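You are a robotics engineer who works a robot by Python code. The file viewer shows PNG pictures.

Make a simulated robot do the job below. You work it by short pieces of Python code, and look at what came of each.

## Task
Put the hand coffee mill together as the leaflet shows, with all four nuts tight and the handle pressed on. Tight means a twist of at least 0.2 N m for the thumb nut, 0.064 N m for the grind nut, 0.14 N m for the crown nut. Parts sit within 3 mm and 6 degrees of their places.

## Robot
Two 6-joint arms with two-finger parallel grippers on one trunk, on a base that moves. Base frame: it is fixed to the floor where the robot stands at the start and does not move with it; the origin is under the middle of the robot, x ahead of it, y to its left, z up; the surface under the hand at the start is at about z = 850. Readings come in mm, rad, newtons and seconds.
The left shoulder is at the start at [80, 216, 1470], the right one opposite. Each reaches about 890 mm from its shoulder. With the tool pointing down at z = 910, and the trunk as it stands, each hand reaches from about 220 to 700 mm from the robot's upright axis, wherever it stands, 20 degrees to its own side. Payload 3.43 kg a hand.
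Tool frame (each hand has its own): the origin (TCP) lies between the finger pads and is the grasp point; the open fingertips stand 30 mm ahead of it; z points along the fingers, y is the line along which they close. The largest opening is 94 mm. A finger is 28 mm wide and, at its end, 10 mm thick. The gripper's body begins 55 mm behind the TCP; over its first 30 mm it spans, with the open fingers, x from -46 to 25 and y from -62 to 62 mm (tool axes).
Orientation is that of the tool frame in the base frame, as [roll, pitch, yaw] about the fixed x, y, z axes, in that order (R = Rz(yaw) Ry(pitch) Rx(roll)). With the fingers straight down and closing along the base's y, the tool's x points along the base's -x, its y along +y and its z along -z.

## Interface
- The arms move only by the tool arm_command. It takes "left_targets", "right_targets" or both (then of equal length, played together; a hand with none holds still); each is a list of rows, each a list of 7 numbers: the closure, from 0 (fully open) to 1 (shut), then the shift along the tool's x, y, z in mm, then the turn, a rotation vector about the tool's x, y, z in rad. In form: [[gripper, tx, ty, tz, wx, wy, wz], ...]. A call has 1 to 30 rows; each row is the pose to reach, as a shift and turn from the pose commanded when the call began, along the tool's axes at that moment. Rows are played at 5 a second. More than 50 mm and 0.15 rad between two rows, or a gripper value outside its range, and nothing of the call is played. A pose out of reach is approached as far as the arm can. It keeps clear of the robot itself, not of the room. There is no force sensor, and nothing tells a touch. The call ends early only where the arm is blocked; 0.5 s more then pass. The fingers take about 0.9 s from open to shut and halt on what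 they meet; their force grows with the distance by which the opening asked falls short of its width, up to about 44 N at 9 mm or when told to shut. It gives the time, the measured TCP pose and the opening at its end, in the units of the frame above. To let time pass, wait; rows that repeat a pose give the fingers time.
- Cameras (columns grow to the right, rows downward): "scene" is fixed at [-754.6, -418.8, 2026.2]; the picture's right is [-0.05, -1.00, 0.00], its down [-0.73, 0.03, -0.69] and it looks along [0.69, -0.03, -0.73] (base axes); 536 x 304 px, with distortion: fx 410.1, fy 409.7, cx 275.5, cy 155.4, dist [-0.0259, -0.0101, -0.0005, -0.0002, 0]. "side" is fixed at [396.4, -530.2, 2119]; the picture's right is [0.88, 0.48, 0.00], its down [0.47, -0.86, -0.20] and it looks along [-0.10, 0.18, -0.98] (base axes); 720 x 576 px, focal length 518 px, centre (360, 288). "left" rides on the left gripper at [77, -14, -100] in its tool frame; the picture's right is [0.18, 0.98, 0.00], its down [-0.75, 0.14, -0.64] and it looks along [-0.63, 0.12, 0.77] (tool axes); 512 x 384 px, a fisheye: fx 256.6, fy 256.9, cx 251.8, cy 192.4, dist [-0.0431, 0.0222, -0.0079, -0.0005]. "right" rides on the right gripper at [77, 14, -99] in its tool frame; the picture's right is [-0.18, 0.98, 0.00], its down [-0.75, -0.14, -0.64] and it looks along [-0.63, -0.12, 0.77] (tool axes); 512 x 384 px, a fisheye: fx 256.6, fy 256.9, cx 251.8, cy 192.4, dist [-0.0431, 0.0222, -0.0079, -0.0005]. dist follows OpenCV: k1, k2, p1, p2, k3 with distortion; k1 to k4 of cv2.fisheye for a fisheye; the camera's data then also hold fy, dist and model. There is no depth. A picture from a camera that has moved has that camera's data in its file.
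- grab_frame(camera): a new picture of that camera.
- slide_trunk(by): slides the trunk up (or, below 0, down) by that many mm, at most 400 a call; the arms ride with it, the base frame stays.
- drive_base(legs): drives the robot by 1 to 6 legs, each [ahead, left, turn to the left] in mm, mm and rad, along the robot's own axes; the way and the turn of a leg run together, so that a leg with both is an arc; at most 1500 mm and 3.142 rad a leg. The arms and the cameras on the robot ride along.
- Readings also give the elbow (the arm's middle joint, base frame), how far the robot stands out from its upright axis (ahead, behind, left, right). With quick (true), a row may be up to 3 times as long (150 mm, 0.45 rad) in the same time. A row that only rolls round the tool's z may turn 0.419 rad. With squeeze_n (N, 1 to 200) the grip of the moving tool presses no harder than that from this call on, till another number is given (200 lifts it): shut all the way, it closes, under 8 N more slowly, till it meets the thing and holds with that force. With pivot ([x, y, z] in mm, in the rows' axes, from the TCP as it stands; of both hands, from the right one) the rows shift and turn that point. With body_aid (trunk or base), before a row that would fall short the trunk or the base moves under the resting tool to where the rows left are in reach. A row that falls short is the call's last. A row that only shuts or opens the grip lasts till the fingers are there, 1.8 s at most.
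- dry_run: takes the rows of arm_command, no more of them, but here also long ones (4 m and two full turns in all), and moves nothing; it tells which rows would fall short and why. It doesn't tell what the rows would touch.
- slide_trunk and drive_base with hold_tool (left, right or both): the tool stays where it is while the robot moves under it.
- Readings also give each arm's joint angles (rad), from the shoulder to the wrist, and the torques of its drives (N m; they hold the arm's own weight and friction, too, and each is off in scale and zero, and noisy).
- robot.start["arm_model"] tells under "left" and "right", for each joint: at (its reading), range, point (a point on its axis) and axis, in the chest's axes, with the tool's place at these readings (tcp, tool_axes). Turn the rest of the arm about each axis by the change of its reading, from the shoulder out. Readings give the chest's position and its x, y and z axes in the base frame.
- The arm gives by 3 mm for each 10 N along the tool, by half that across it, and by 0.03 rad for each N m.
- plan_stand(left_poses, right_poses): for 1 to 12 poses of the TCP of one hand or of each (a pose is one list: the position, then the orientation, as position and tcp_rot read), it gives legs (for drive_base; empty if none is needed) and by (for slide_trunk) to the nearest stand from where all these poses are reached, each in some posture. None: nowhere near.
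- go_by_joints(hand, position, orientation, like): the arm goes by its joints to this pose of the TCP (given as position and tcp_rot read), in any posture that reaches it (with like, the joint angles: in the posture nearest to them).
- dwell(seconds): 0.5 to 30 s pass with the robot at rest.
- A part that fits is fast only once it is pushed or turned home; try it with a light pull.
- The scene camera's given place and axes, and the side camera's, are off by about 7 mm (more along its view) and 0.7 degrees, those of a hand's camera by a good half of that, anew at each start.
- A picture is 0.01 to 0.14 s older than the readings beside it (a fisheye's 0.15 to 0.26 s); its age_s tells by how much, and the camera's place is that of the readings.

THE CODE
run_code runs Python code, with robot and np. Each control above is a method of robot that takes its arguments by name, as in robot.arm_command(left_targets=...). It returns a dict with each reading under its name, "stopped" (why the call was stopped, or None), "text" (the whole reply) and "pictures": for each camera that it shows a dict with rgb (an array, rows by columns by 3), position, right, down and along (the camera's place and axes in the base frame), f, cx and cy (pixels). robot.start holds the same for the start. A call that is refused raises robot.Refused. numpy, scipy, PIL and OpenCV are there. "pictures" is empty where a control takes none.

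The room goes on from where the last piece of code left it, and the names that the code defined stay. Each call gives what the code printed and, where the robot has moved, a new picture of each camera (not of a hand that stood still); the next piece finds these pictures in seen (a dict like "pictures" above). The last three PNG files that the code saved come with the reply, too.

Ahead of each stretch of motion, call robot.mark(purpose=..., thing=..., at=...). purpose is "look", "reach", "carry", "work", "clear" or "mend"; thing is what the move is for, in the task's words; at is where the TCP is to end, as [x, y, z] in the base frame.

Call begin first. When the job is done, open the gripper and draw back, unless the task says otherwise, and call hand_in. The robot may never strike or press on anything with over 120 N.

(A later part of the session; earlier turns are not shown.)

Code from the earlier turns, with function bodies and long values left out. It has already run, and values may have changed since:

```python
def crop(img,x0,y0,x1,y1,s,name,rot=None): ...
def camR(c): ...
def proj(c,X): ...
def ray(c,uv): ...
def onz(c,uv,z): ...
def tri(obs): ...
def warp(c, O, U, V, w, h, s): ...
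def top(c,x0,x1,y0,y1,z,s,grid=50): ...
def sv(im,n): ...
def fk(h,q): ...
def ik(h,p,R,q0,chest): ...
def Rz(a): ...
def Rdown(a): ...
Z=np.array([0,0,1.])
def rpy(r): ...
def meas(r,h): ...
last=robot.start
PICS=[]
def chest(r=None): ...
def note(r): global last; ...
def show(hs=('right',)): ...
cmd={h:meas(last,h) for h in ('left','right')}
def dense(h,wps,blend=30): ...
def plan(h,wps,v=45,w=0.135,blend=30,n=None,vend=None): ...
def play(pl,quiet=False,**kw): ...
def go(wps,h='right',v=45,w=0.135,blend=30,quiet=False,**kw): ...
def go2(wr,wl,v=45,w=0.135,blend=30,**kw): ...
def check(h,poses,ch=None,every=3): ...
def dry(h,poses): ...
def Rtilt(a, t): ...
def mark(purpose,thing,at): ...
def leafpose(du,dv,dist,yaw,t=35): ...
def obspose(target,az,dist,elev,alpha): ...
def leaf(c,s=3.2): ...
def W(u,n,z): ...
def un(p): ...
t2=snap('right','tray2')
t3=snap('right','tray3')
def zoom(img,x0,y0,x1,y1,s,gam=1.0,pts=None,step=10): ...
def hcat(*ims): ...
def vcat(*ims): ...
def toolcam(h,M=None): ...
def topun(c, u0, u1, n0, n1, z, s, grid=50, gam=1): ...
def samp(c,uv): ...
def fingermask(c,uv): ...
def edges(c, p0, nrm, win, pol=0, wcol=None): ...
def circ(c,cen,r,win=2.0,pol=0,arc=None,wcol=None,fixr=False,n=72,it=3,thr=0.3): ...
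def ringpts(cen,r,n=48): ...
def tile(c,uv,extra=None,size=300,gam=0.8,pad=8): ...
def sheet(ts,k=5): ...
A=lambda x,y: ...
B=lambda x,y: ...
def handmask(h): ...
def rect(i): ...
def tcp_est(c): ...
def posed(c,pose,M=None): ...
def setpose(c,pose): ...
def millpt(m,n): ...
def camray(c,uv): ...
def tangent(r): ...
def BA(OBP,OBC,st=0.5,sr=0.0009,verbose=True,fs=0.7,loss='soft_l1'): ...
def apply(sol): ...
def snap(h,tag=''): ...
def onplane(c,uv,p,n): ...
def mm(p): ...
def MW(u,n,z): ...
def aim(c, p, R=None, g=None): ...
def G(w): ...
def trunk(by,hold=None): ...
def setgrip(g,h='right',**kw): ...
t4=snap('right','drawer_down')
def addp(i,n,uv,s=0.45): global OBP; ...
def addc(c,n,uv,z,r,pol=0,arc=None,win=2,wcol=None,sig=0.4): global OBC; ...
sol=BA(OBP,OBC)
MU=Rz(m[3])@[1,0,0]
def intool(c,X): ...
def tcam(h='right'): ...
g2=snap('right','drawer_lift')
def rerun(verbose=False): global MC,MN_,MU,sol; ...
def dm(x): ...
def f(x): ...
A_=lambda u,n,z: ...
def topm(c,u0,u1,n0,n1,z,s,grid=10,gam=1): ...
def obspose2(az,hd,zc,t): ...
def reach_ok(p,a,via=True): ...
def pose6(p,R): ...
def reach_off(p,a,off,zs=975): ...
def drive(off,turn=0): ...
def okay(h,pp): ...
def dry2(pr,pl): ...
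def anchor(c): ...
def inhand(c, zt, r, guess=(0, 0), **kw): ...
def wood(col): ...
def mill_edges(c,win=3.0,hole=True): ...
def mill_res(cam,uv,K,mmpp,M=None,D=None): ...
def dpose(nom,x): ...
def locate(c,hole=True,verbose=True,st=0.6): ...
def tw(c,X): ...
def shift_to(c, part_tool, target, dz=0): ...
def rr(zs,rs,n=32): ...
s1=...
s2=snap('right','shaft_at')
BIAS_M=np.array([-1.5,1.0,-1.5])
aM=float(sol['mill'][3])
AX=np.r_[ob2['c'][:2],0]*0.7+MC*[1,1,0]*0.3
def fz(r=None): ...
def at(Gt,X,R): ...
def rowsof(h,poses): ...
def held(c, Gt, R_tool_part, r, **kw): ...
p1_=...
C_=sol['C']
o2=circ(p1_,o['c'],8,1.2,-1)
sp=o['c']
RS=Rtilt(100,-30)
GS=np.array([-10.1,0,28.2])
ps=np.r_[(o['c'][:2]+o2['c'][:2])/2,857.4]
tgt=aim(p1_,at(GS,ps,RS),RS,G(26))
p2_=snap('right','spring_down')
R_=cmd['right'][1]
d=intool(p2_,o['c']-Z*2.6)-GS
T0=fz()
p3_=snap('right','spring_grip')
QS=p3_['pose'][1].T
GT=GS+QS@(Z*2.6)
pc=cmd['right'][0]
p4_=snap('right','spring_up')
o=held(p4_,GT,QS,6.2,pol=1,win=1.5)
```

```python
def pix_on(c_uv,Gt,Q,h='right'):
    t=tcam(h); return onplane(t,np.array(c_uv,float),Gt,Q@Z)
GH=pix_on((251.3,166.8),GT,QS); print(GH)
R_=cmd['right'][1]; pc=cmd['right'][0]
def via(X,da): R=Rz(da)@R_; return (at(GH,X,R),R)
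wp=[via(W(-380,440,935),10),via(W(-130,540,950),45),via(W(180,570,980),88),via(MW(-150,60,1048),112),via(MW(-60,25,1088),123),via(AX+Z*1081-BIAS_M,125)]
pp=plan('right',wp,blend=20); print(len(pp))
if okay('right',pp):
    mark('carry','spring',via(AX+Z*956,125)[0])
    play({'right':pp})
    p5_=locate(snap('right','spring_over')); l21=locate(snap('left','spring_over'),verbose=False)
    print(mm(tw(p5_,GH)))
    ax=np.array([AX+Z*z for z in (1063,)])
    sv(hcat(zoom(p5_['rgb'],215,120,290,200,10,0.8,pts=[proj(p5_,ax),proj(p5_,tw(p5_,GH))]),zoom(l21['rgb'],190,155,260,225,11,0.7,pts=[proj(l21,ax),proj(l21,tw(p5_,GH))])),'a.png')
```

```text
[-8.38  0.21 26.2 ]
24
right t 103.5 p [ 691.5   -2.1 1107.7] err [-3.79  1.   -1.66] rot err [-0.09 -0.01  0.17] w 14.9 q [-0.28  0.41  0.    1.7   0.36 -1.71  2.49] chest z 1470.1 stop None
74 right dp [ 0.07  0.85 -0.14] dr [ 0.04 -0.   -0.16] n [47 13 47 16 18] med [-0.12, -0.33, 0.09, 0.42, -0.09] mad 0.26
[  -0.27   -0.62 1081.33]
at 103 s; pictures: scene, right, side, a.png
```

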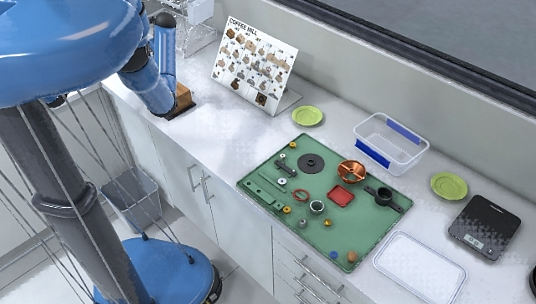

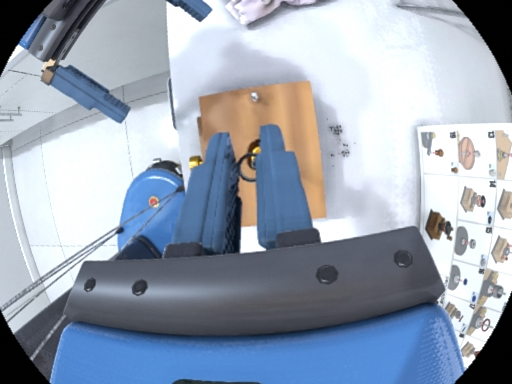

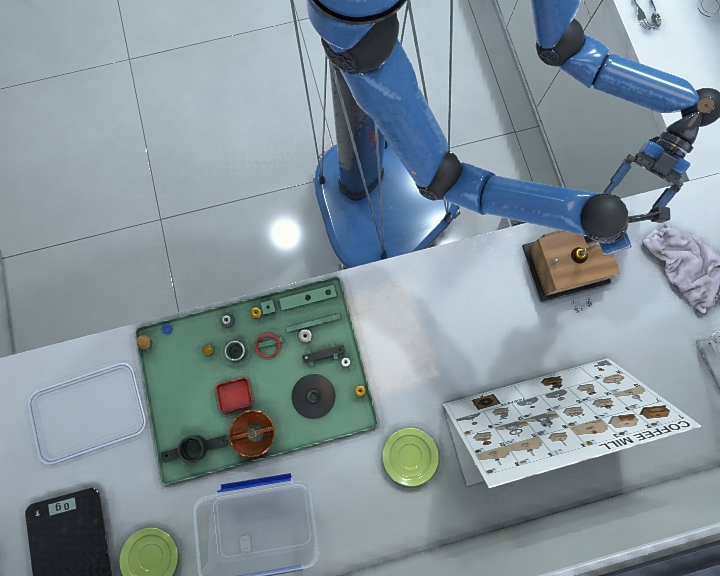

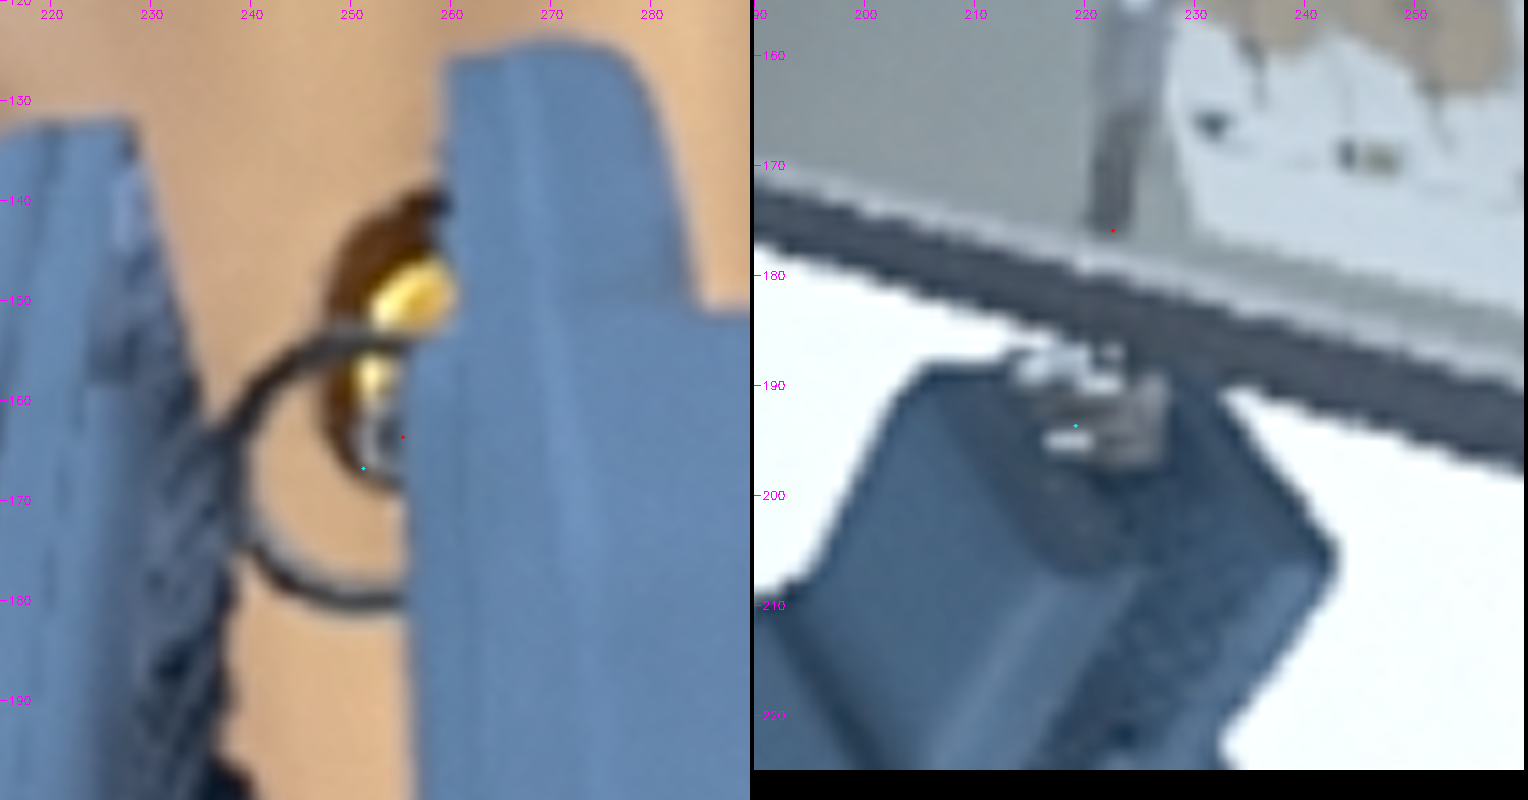

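```python
p1=shift_to(p5_,GH,AX+Z*1070); p2=shift_to(p5_,GH,AX+Z*992)+MU*0.4
go([(p1,),(p2,)],v=18,blend=3,quiet=True)
p6_=locate(snap('right','spring_mid'),verbose=False); X=tw(p6_,GH); print(mm(X)); T0=fz()
e=(X-AX)*[1,1,0]; base=cmd['right'][0]-e*0.7
go([(base-Z*3,),(base-Z*(X[2]-958.0),)],v=8,blend=2,quiet=True)
p7_=locate(snap('right','spring_home'),verbose=False); print(mm(tw(p7_,GH)),fz()-T0)
l22=locate(snap('left','spring_home'),verbose=False)
sv(hcat(zoom(p7_['rgb'],180,110,300,260,5.5,0.8),zoom(l22['rgb'],205,45,275,115,11,0.6)),'a.png')
```

```text
[  0.46   0.85 992.59]
[  0.99   2.   955.64] [ 0.24 -0.3   0.   -0.3  -0.03 -0.13 -0.01]
at 106 s; pictures: scene, right, side, a.png
```

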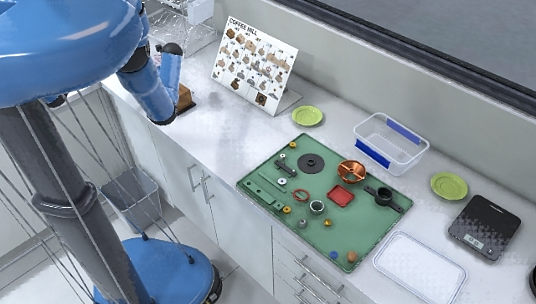

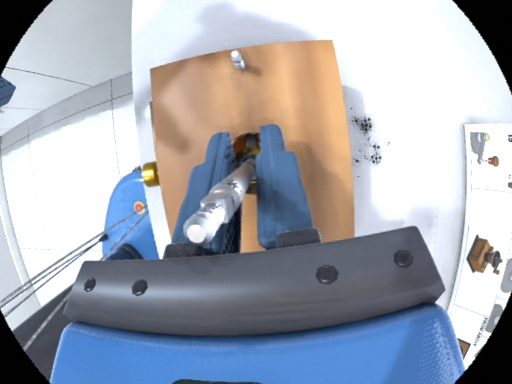

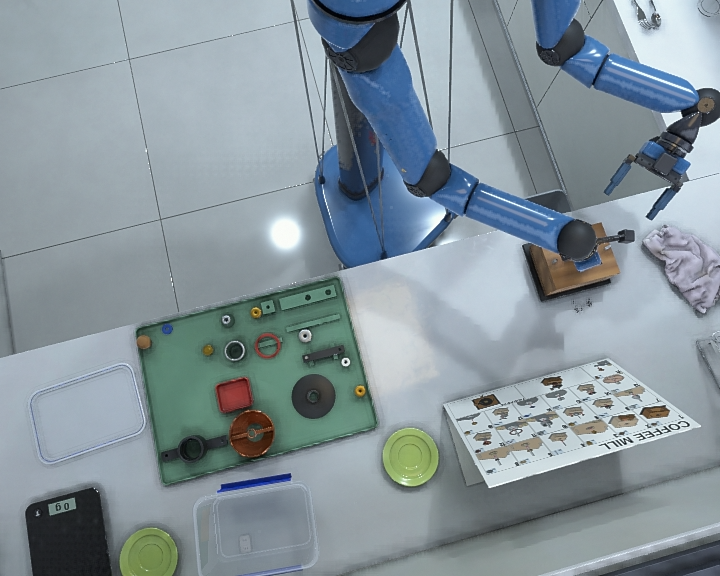

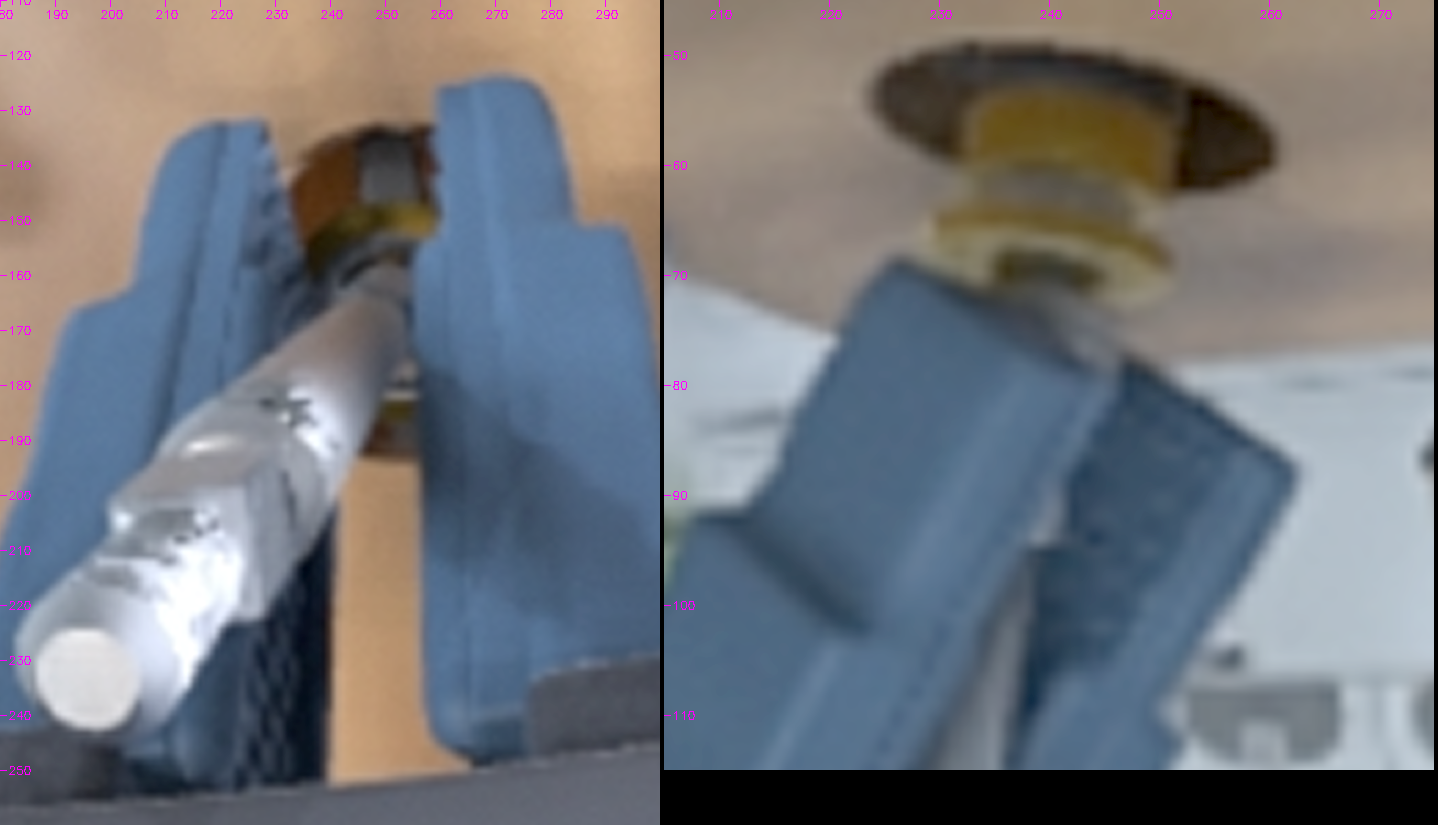

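```python
pc=cmd['right'][0]; R_=cmd['right'][1]
mark('clear','spring',pc-MU*60+Z*55)
play({'right':[(pc-Z*1.8,R_,1),(pc-Z*1.8,R_,G(28))]},quiet=True); setgrip(G(28),quiet=True)
p8_=locate(snap('right','spring_rel')); l23=locate(snap('left','spring_rel'),verbose=False)
cc=C_['coneh'][:3]
prof=[(cc[2],10),(853,16),(856,16)]
sv(sheet([tile(c,proj(c,ringpts(np.r_[cc[:2],853],16,24)),[proj(c,ringpts(cc,10,24))],size=460,pad=16,gam=0.8) for c in (s2,s1,t2,t3,p4_,g2)],3),'a.png')
sv(hcat(topm(p8_,-10,10,-10,10,1051,32,5),topm(p8_,-10,10,-10,10,977,32,5)),'b.png')
sv(zoom(l23['rgb'],205,45,275,115,11,0.6),'c.png')
```

```text
79 right dp [ 0.61 -0.02 -1.16] dr [ 0.04 -0.04 -0.09] n [45  0 41 30 21] med [-0.15, None, 0.13, 2.14, 0.74] mad 0.24
at 108 s; pictures: scene, right, side, a.png, b.png, c.png
```

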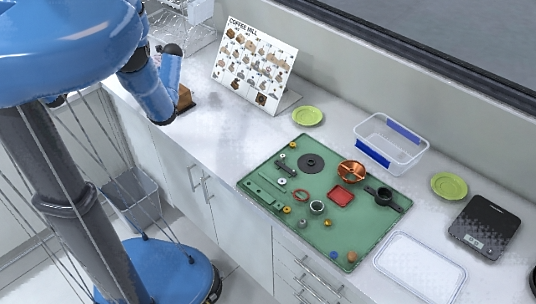

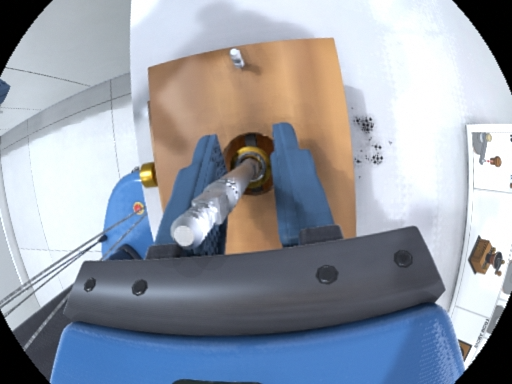

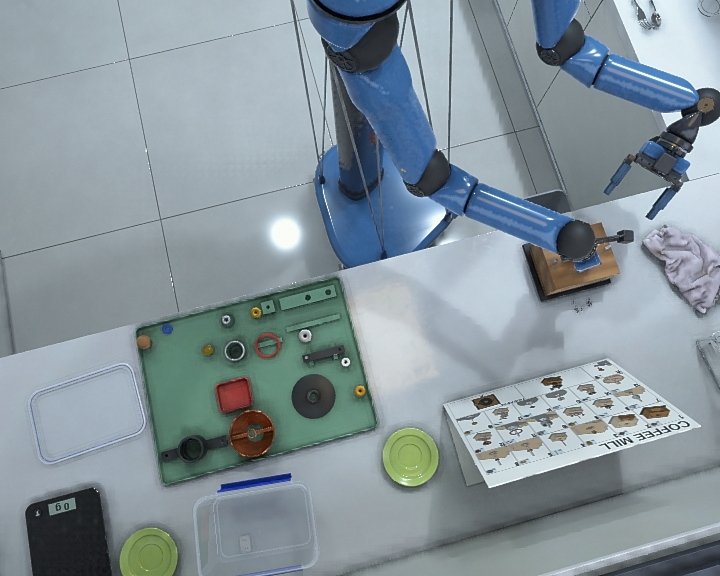

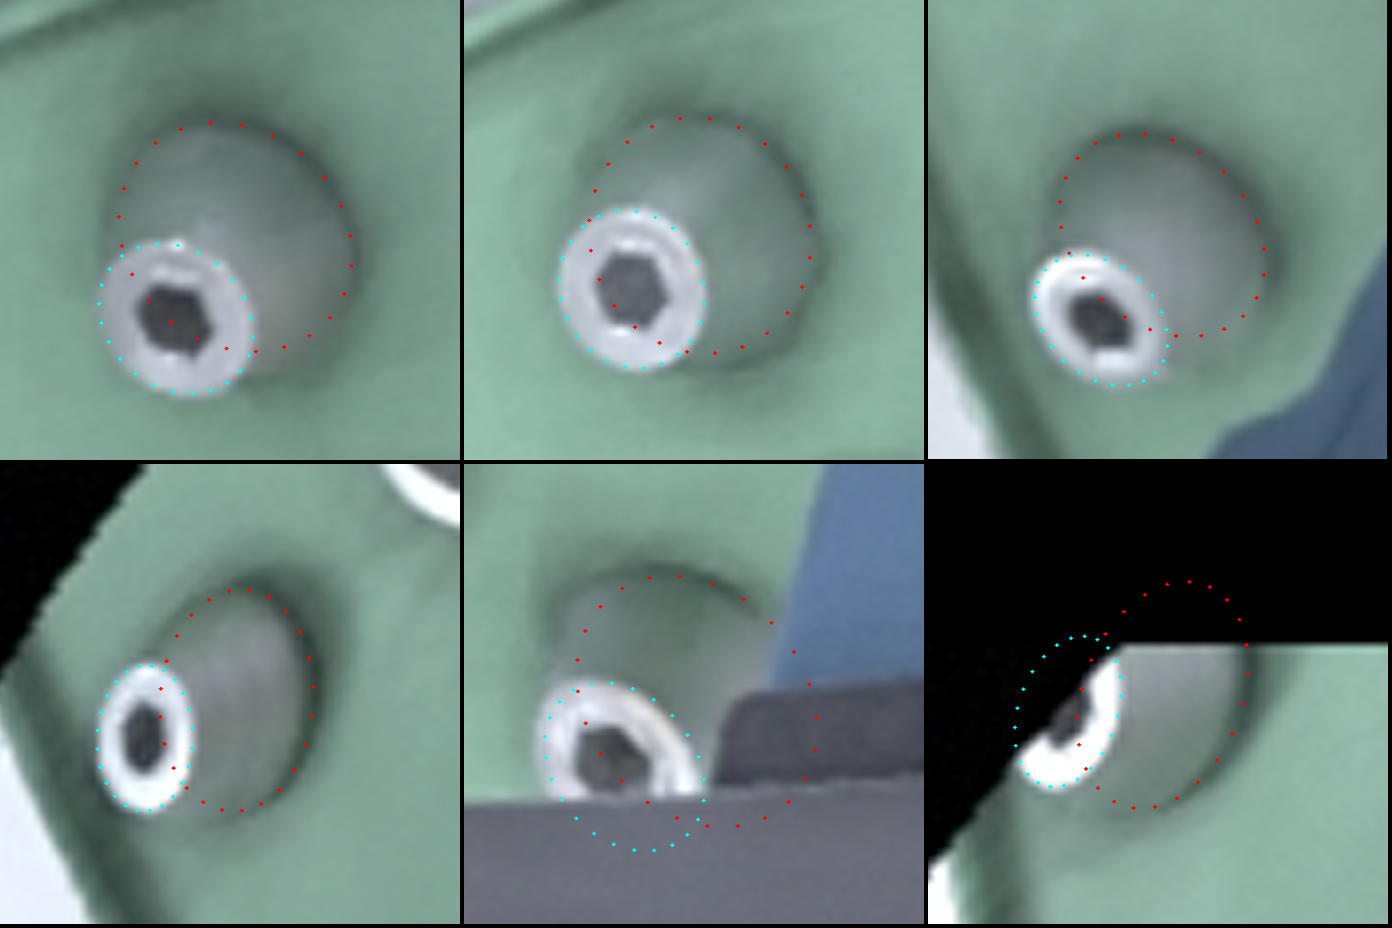

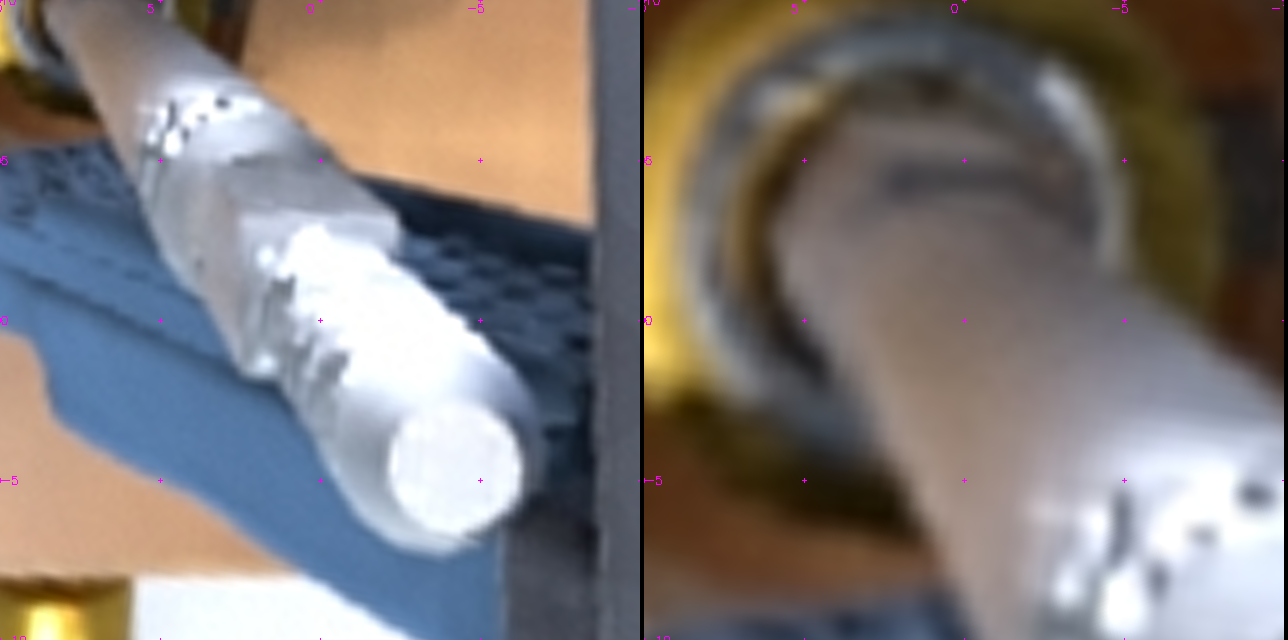

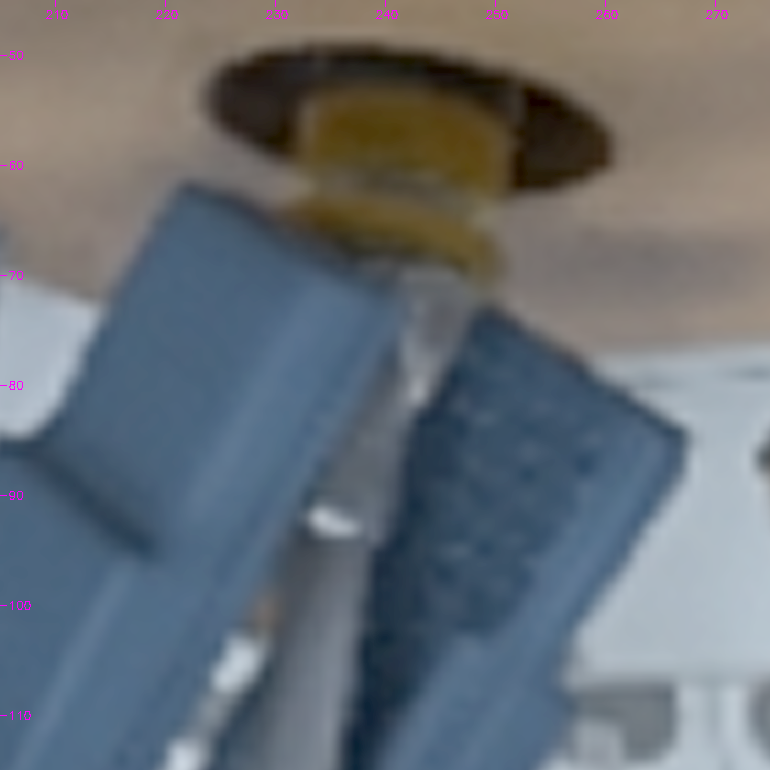

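```python
RC=Rtilt(100,-30)
def Gcorner(h,up,t=30):
    c,s=np.cos(np.radians(t)),np.sin(np.radians(t)); return np.array([-14+h*c+up*s,0,30+h*s-up*c])
GC=Gcorner(2.2,17.8)   # the cone's top centre
pc=cmd['right'][0]; R_=cmd['right'][1]
wp=[(pc-MU*35+Z*38,),(pc-MU*90+Z*50,),(W(170,540,995),Rtilt(-162,-22)),(W(-100,540,975),Rtilt(-208,-24),G(44)),(W(-280,450,955),Rtilt(-248,-29),G(44)),(at(GC,cc+Z*33,RC),RC)]
pp=plan('right',wp,blend=20); print(len(pp))
if okay('right',pp):
    mark('reach','cone burr',at(GC,cc,RC))
    play({'right':pp})
    k1=snap('right','cone_hover'); l24=locate(snap('left','spring_done'),verbose=False)
    sv(hcat(topun(k1,-363,-319,383,427,871.5,18,10),zoom(l24['rgb'],215,45,265,105,13,0.6,step=5)),'a.png')
```

```text
23
right t 112.9 p [  22.1 -523.   920.2] err [ 0.21  0.95 -0.19] rot err [-0.16  0.1   0.11] w 44.0 q [ 1.7   0.04  0.    1.6   0.29 -1.21  2.52] chest z 1469.3 stop None
at 113 s; pictures: scene, right, side, a.png
```

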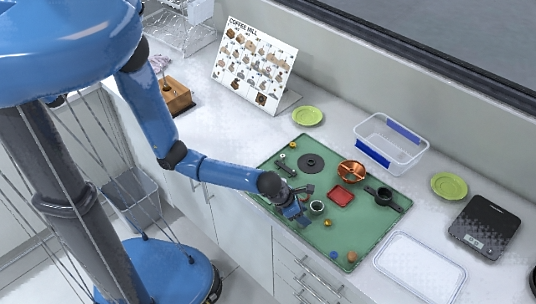

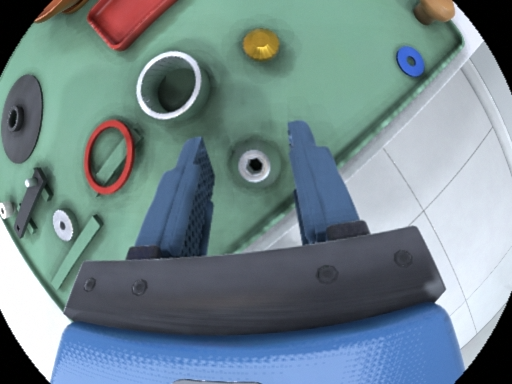

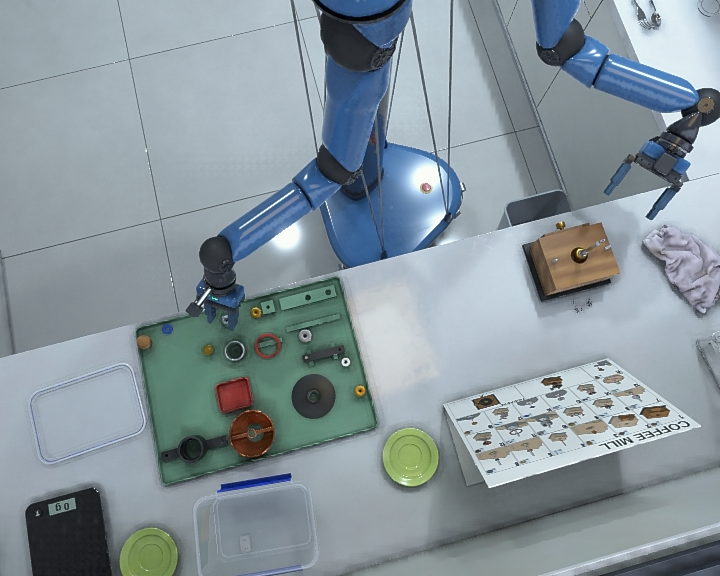

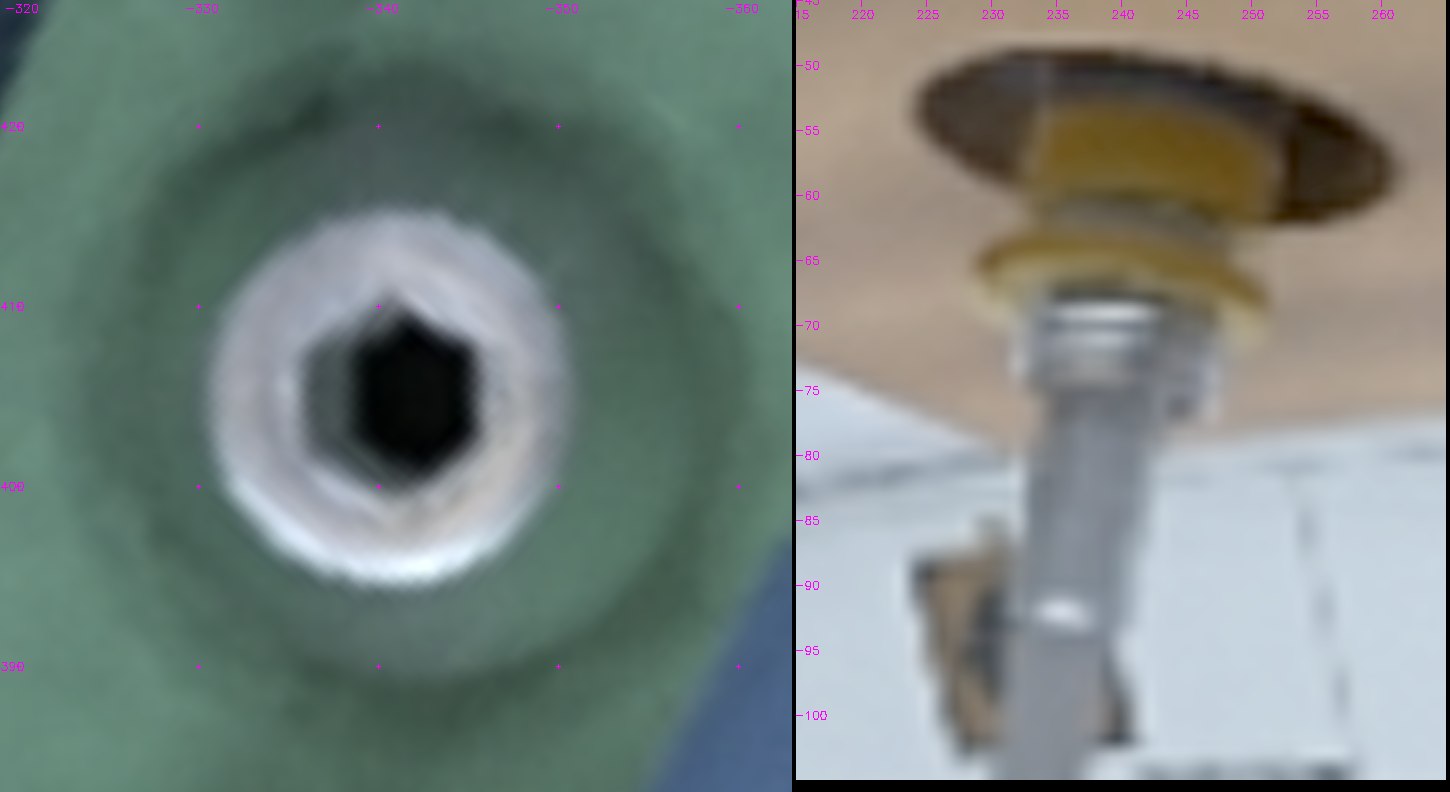

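```python
addc(k1,'ring',C_['ring'][:3],0,23.9,-1); addc(k1,'blueh',C_['blueh'][:3],0,3.9,0,wcol=[0,-1,1]); addc(k1,'gnuth',C_['gnuth'][:3],0,4.2,1)
o=circ(k1,cc,10.2,1.5,-1); print(un(o['c']),o['r']); cc=o['c']
tgt=aim(k1,at(GC,cc,RC),RC,G(42))
go([(tgt[0]+Z*16,tgt[1],G(43)),tgt],v=12,blend=4)
k2=snap('right','cone_down'); o=circ(k2,cc,10.2,1.5,-1); print('cone in tool',intool(k2,o['c']),GC,o['r'],'corner z',tw(k2,[-14,0,30])[2],fz())
sv(zoom(k2['rgb'],190,110,310,220,8,0.8,pts=[proj(k2,ringpts(np.r_[o['c'][:2],856],16.3))]),'a.png')
```

```text
81 ring [-334.74  485.29  876.24] 24.11 0.09 72
81 blueh [-490.64  388.62  855.13] 3.97 0.04 72
81 gnuth [-162.86  489.4   861.83] 4.27 0.06 72
[-340.77  404.95  872.21] 10.160723253983553
right t 114.4 p [  20.8 -523.9  886.5] err [-1.14 -0.09 -1.84] rot err [0.13 0.12 0.18] w 41.9 q [ 1.71  0.06  0.    1.49  0.3  -1.12  2.49] chest z 1469.4 stop None
cone in tool [-2.59 -0.75 15.41] [-3.19  0.   15.68] 9.979165227192203 corner z 853.8822648061848 [-0.13 10.74 -0.11  7.17  0.29  0.49  0.01]
at 114 s; pictures: scene, right, side, a.png
```

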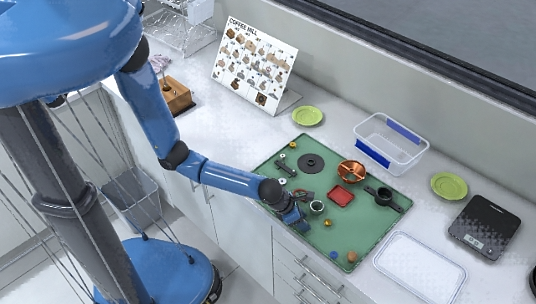

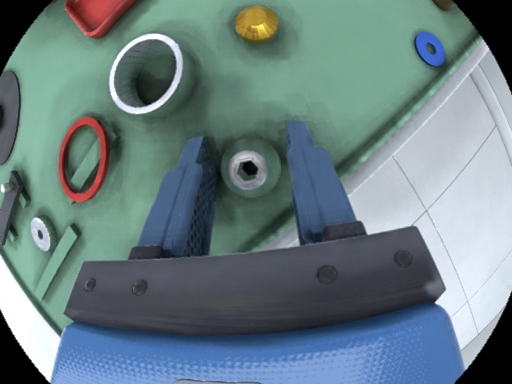

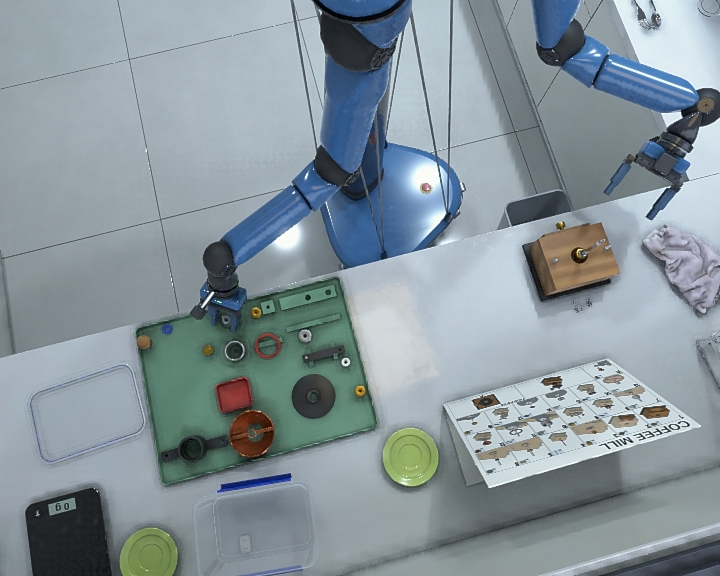

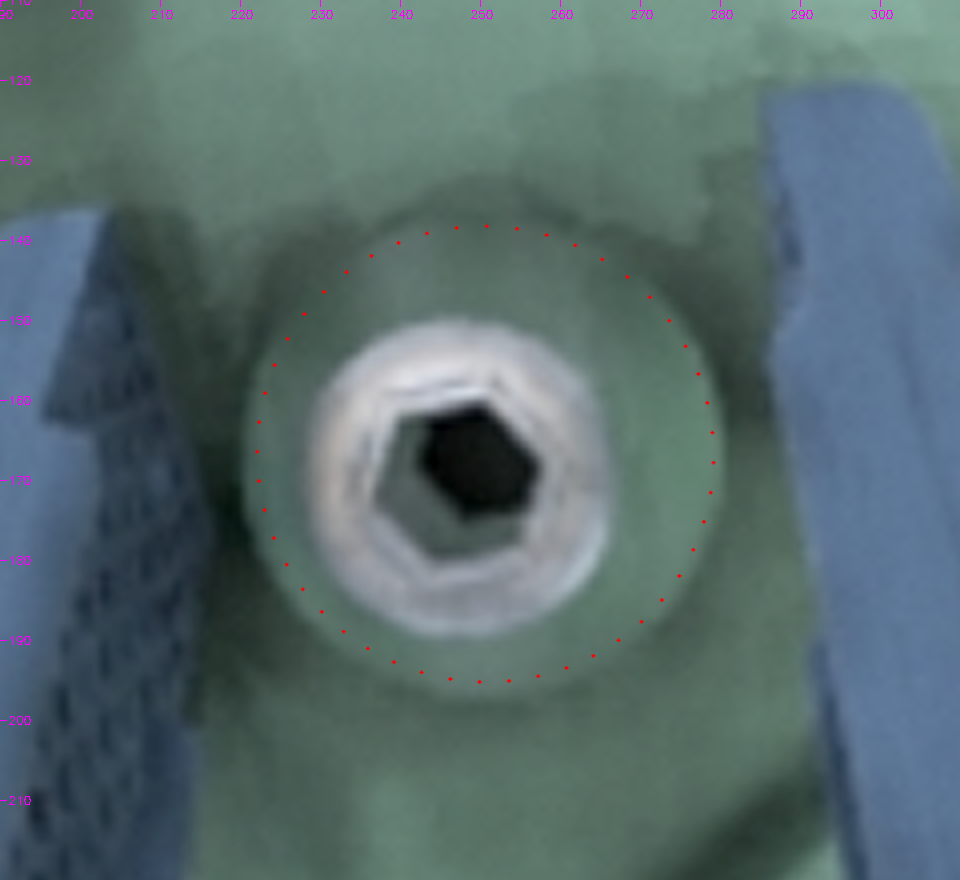

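```python
setgrip(1.0,squeeze_n=30)
k3=snap('right','cone_grip'); QC=k2['pose'][1].T; GT=intool(k2,o['c'])
oa=held(k3,GT,QC,10,pol=-1,win=1.5); print(oa['tool'],oa['r'],oa['rms'])
mark('carry','cone burr',AX+Z*990)
pc=cmd['right'][0]
go([(pc+Z*28,)],v=14,quiet=True)
k4=snap('right','cone_up'); ob_=held(k4,GT,QC,10,pol=-1,win=1.5); print(ob_['tool'],ob_['r'],ob_['rms'],last['right_width'])
sv(hcat(zoom(k3['rgb'],205,125,295,210,8,0.8),zoom(k4['rgb'],205,125,295,210,8,0.8)),'a.png')
```

```text
right t 115.7 p [  21.2 -524.1  886.6] err [-0.74 -0.29 -1.74] rot err [0.13 0.12 0.07] w 32.9 q [ 1.7   0.06  0.    1.49  0.3  -1.12  2.49] chest z 1469.3 stop None
[-2.76  0.13 15.31] 9.963401283777959 0.2311346677810223
[-2.7   0.1  15.34] 9.948692171226421 0.20815013358732476 32.9
at 117 s; pictures: scene, right, side, a.png
```

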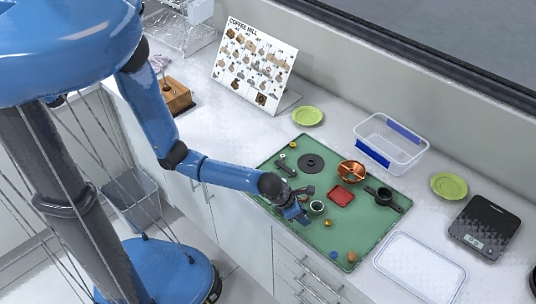

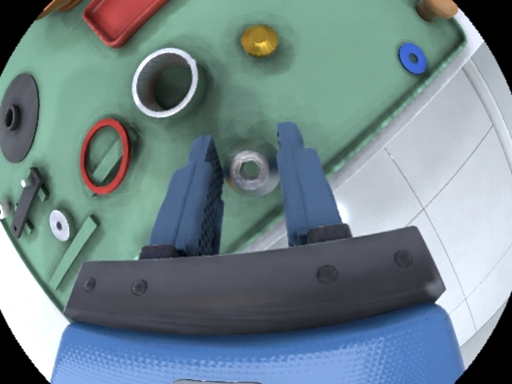

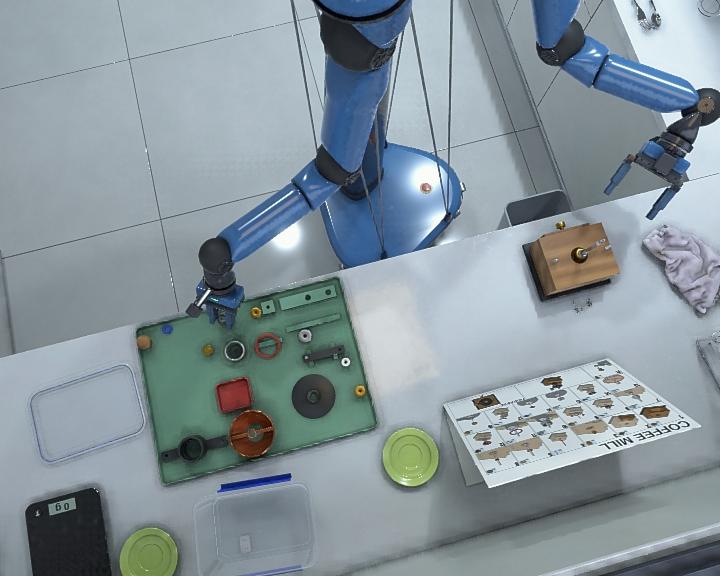

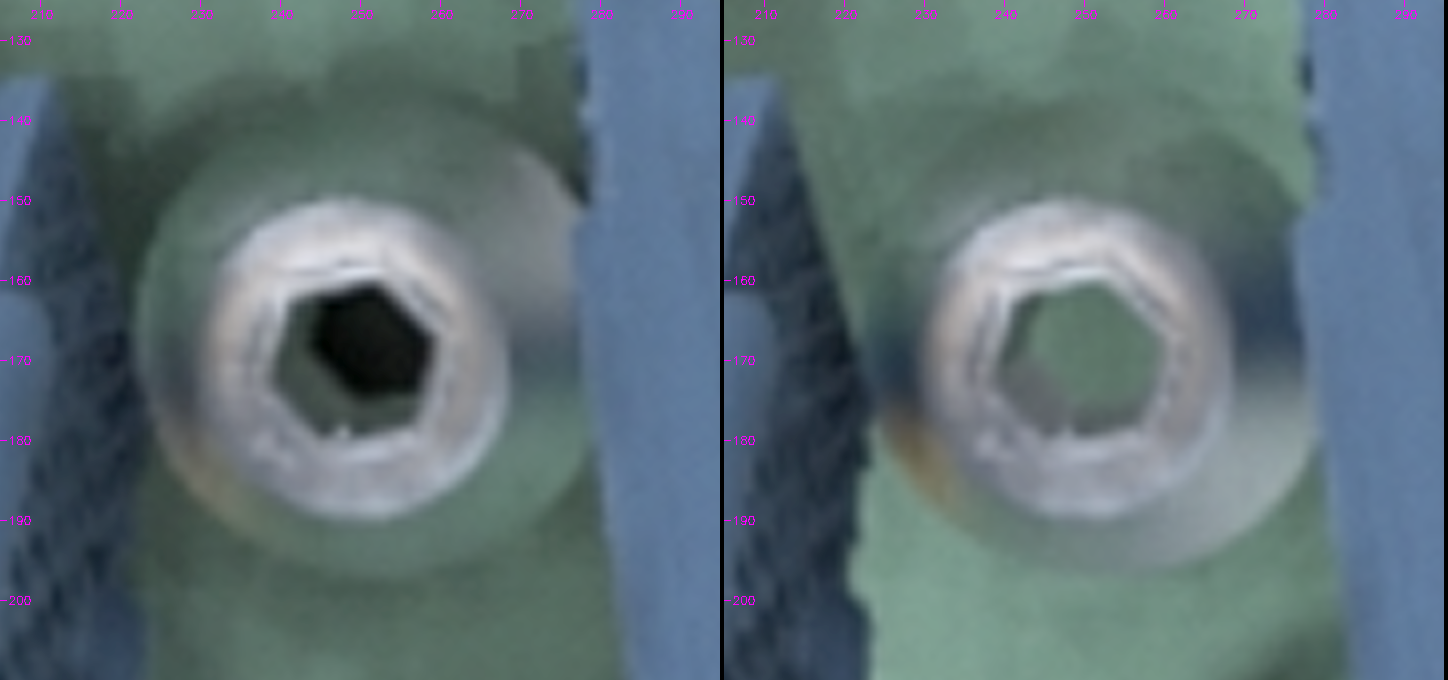

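```python
GH=ob_['tool'].copy(); GB=GH-QC@(Z*19)
cor=tw(k4,pix_on([(251.5,160),(259.3,167.5),(256.5,177.5),(246,180),(238.7,172.3),(241.5,162.3)],GH,QC)); d=cor-cor.mean(0)
ang=np.degrees(np.angle(np.mean(np.exp(6j*np.arctan2(d[:,1],d[:,0]))))/6); print('corner azimuth',ang,np.linalg.norm(d,axis=1))
da=(aM-ang)%60+120; print(da)
R_=cmd['right'][1]
def via(X,da): R=Rz(da)@R_; return (at(GB,X,R),R)
wp=[via(W(-300,440,915),8),via(W(-100,540,945),52),via(W(180,570,975),100),via(MW(-150,65,1040),da-16),via(MW(-60,28,1083),da-3),via(AX+Z*1075-BIAS_M,da)]
pp=plan('right',wp,blend=20); print(len(pp))
if okay('right',pp):
    play({'right':pp})
    k5=locate(snap('right','cone_over')); l25=locate(snap('left','cone_over'),verbose=False)
    print(mm(tw(k5,GB)))
    ax=np.array([AX+Z*z for z in (1063,)])
    sv(hcat(zoom(k5['rgb'],215,130,290,205,10,0.8,pts=[proj(k5,ax),proj(k5,tw(k5,GB))]),zoom(l25['rgb'],185,155,260,225,11,0.7,pts=[proj(l25,ax),proj(l25,ringpts(tw(k5,GB),17,16))])),'a.png')
```

```text
corner azimuth 15.239619842491631 [5.2  5.4  5.41 5.35 5.34 5.37]
147.92333262647068
23
right t 122.6 p [ 694.    -4.4 1110.4] err [-3.66 -0.32  0.25] rot err [ 0.11 -0.09 -0.06] w 32.9 q [-0.23  0.51  0.    1.55  0.51 -1.83  2.11] chest z 1469.4 stop None
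86 right dp [ 0.25  0.64 -0.24] dr [ 0.02 -0.   -0.  ] n [47 30 19 17 18] med [-0.08, -0.01, 0.33, 0.25, -0.07] mad 0.20
[  -1.96   -0.45 1076.47]
at 123 s; pictures: scene, right, side, a.png
```

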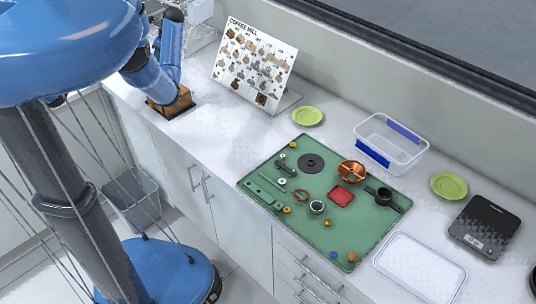

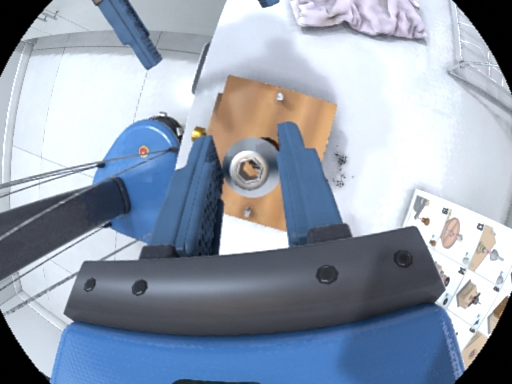

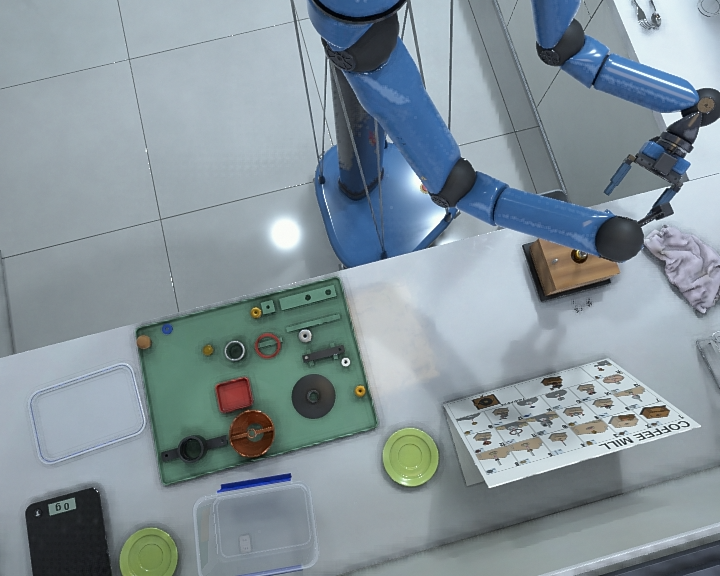

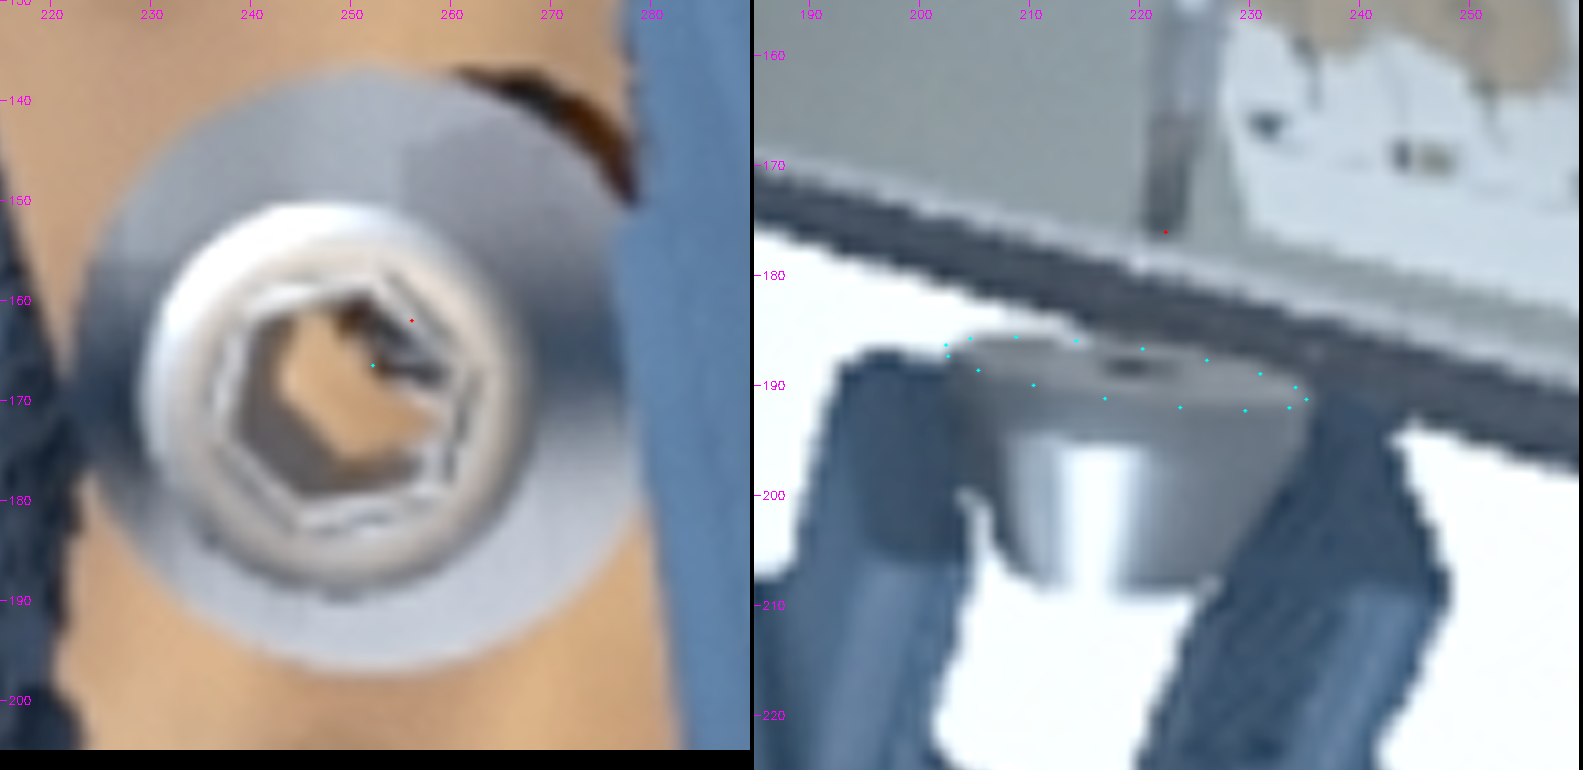

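```python
def step_to(c,Gt,z,gain=0.8,v=8,lat_first=2.0):
    X=tw(c,Gt); e=(X-AX)*[1,1,0]; base=c['cmd'][0]-e*gain; dz=X[2]-z
    go([(base-Z*min(lat_first,dz*0.5),),(base-Z*dz,)],v=v,blend=2,quiet=True)
    if last['stopped']: print('stopped')
    c2=locate(snap('right','step'),verbose=False); print('at',mm(tw(c2,Gt)),'dT',fz()-T0,'raw z',(tcp_est(c2)[0]+c2['pose'][1]@Gt)[2].round(1)); return c2
T0=fz()
k6=step_to(k5,GB,1055,1.0,v=7,lat_first=6)
if tw(k6,GB)[2]<1058:
    k7=step_to(k6,GB,1030,v=8)
    if tw(k7,GB)[2]<1033:
        k8=step_to(k7,GB,982,v=14)
l26=locate(snap('left','cone_mid'),verbose=False); c=PICS[-2]
oo=held(c,GT,QC,10,pol=-1,win=1.5); print(oo['tool'],oo['rms'])
sv(hcat(zoom(c['rgb'],190,120,300,230,7,0.8),zoom(l26['rgb'],190,50,280,190,6,0.6,pts=[proj(l26,np.array([AX+Z*z for z in (977,1031,1043,1063)]))])),'a.png')
```

```text
at [   1.29    0.07 1054.5 ] dT [ 0.07  0.43  0.06 -0.01 -0.04  0.1  -0.06] raw z 1053.8
at [   0.04    0.77 1030.77] dT [ 0.05 -0.21  0.02  0.31 -0.05  0.04 -0.04] raw z 1029.7
at [  0.72   0.41 980.35] dT [-0.03 -0.12  0.05  0.07 -0.02  0.02 -0.06] raw z 980.6
[-1.93 -0.66 15.78] 0.17538318456988616
at 126 s; pictures: scene, right, side, a.png
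```

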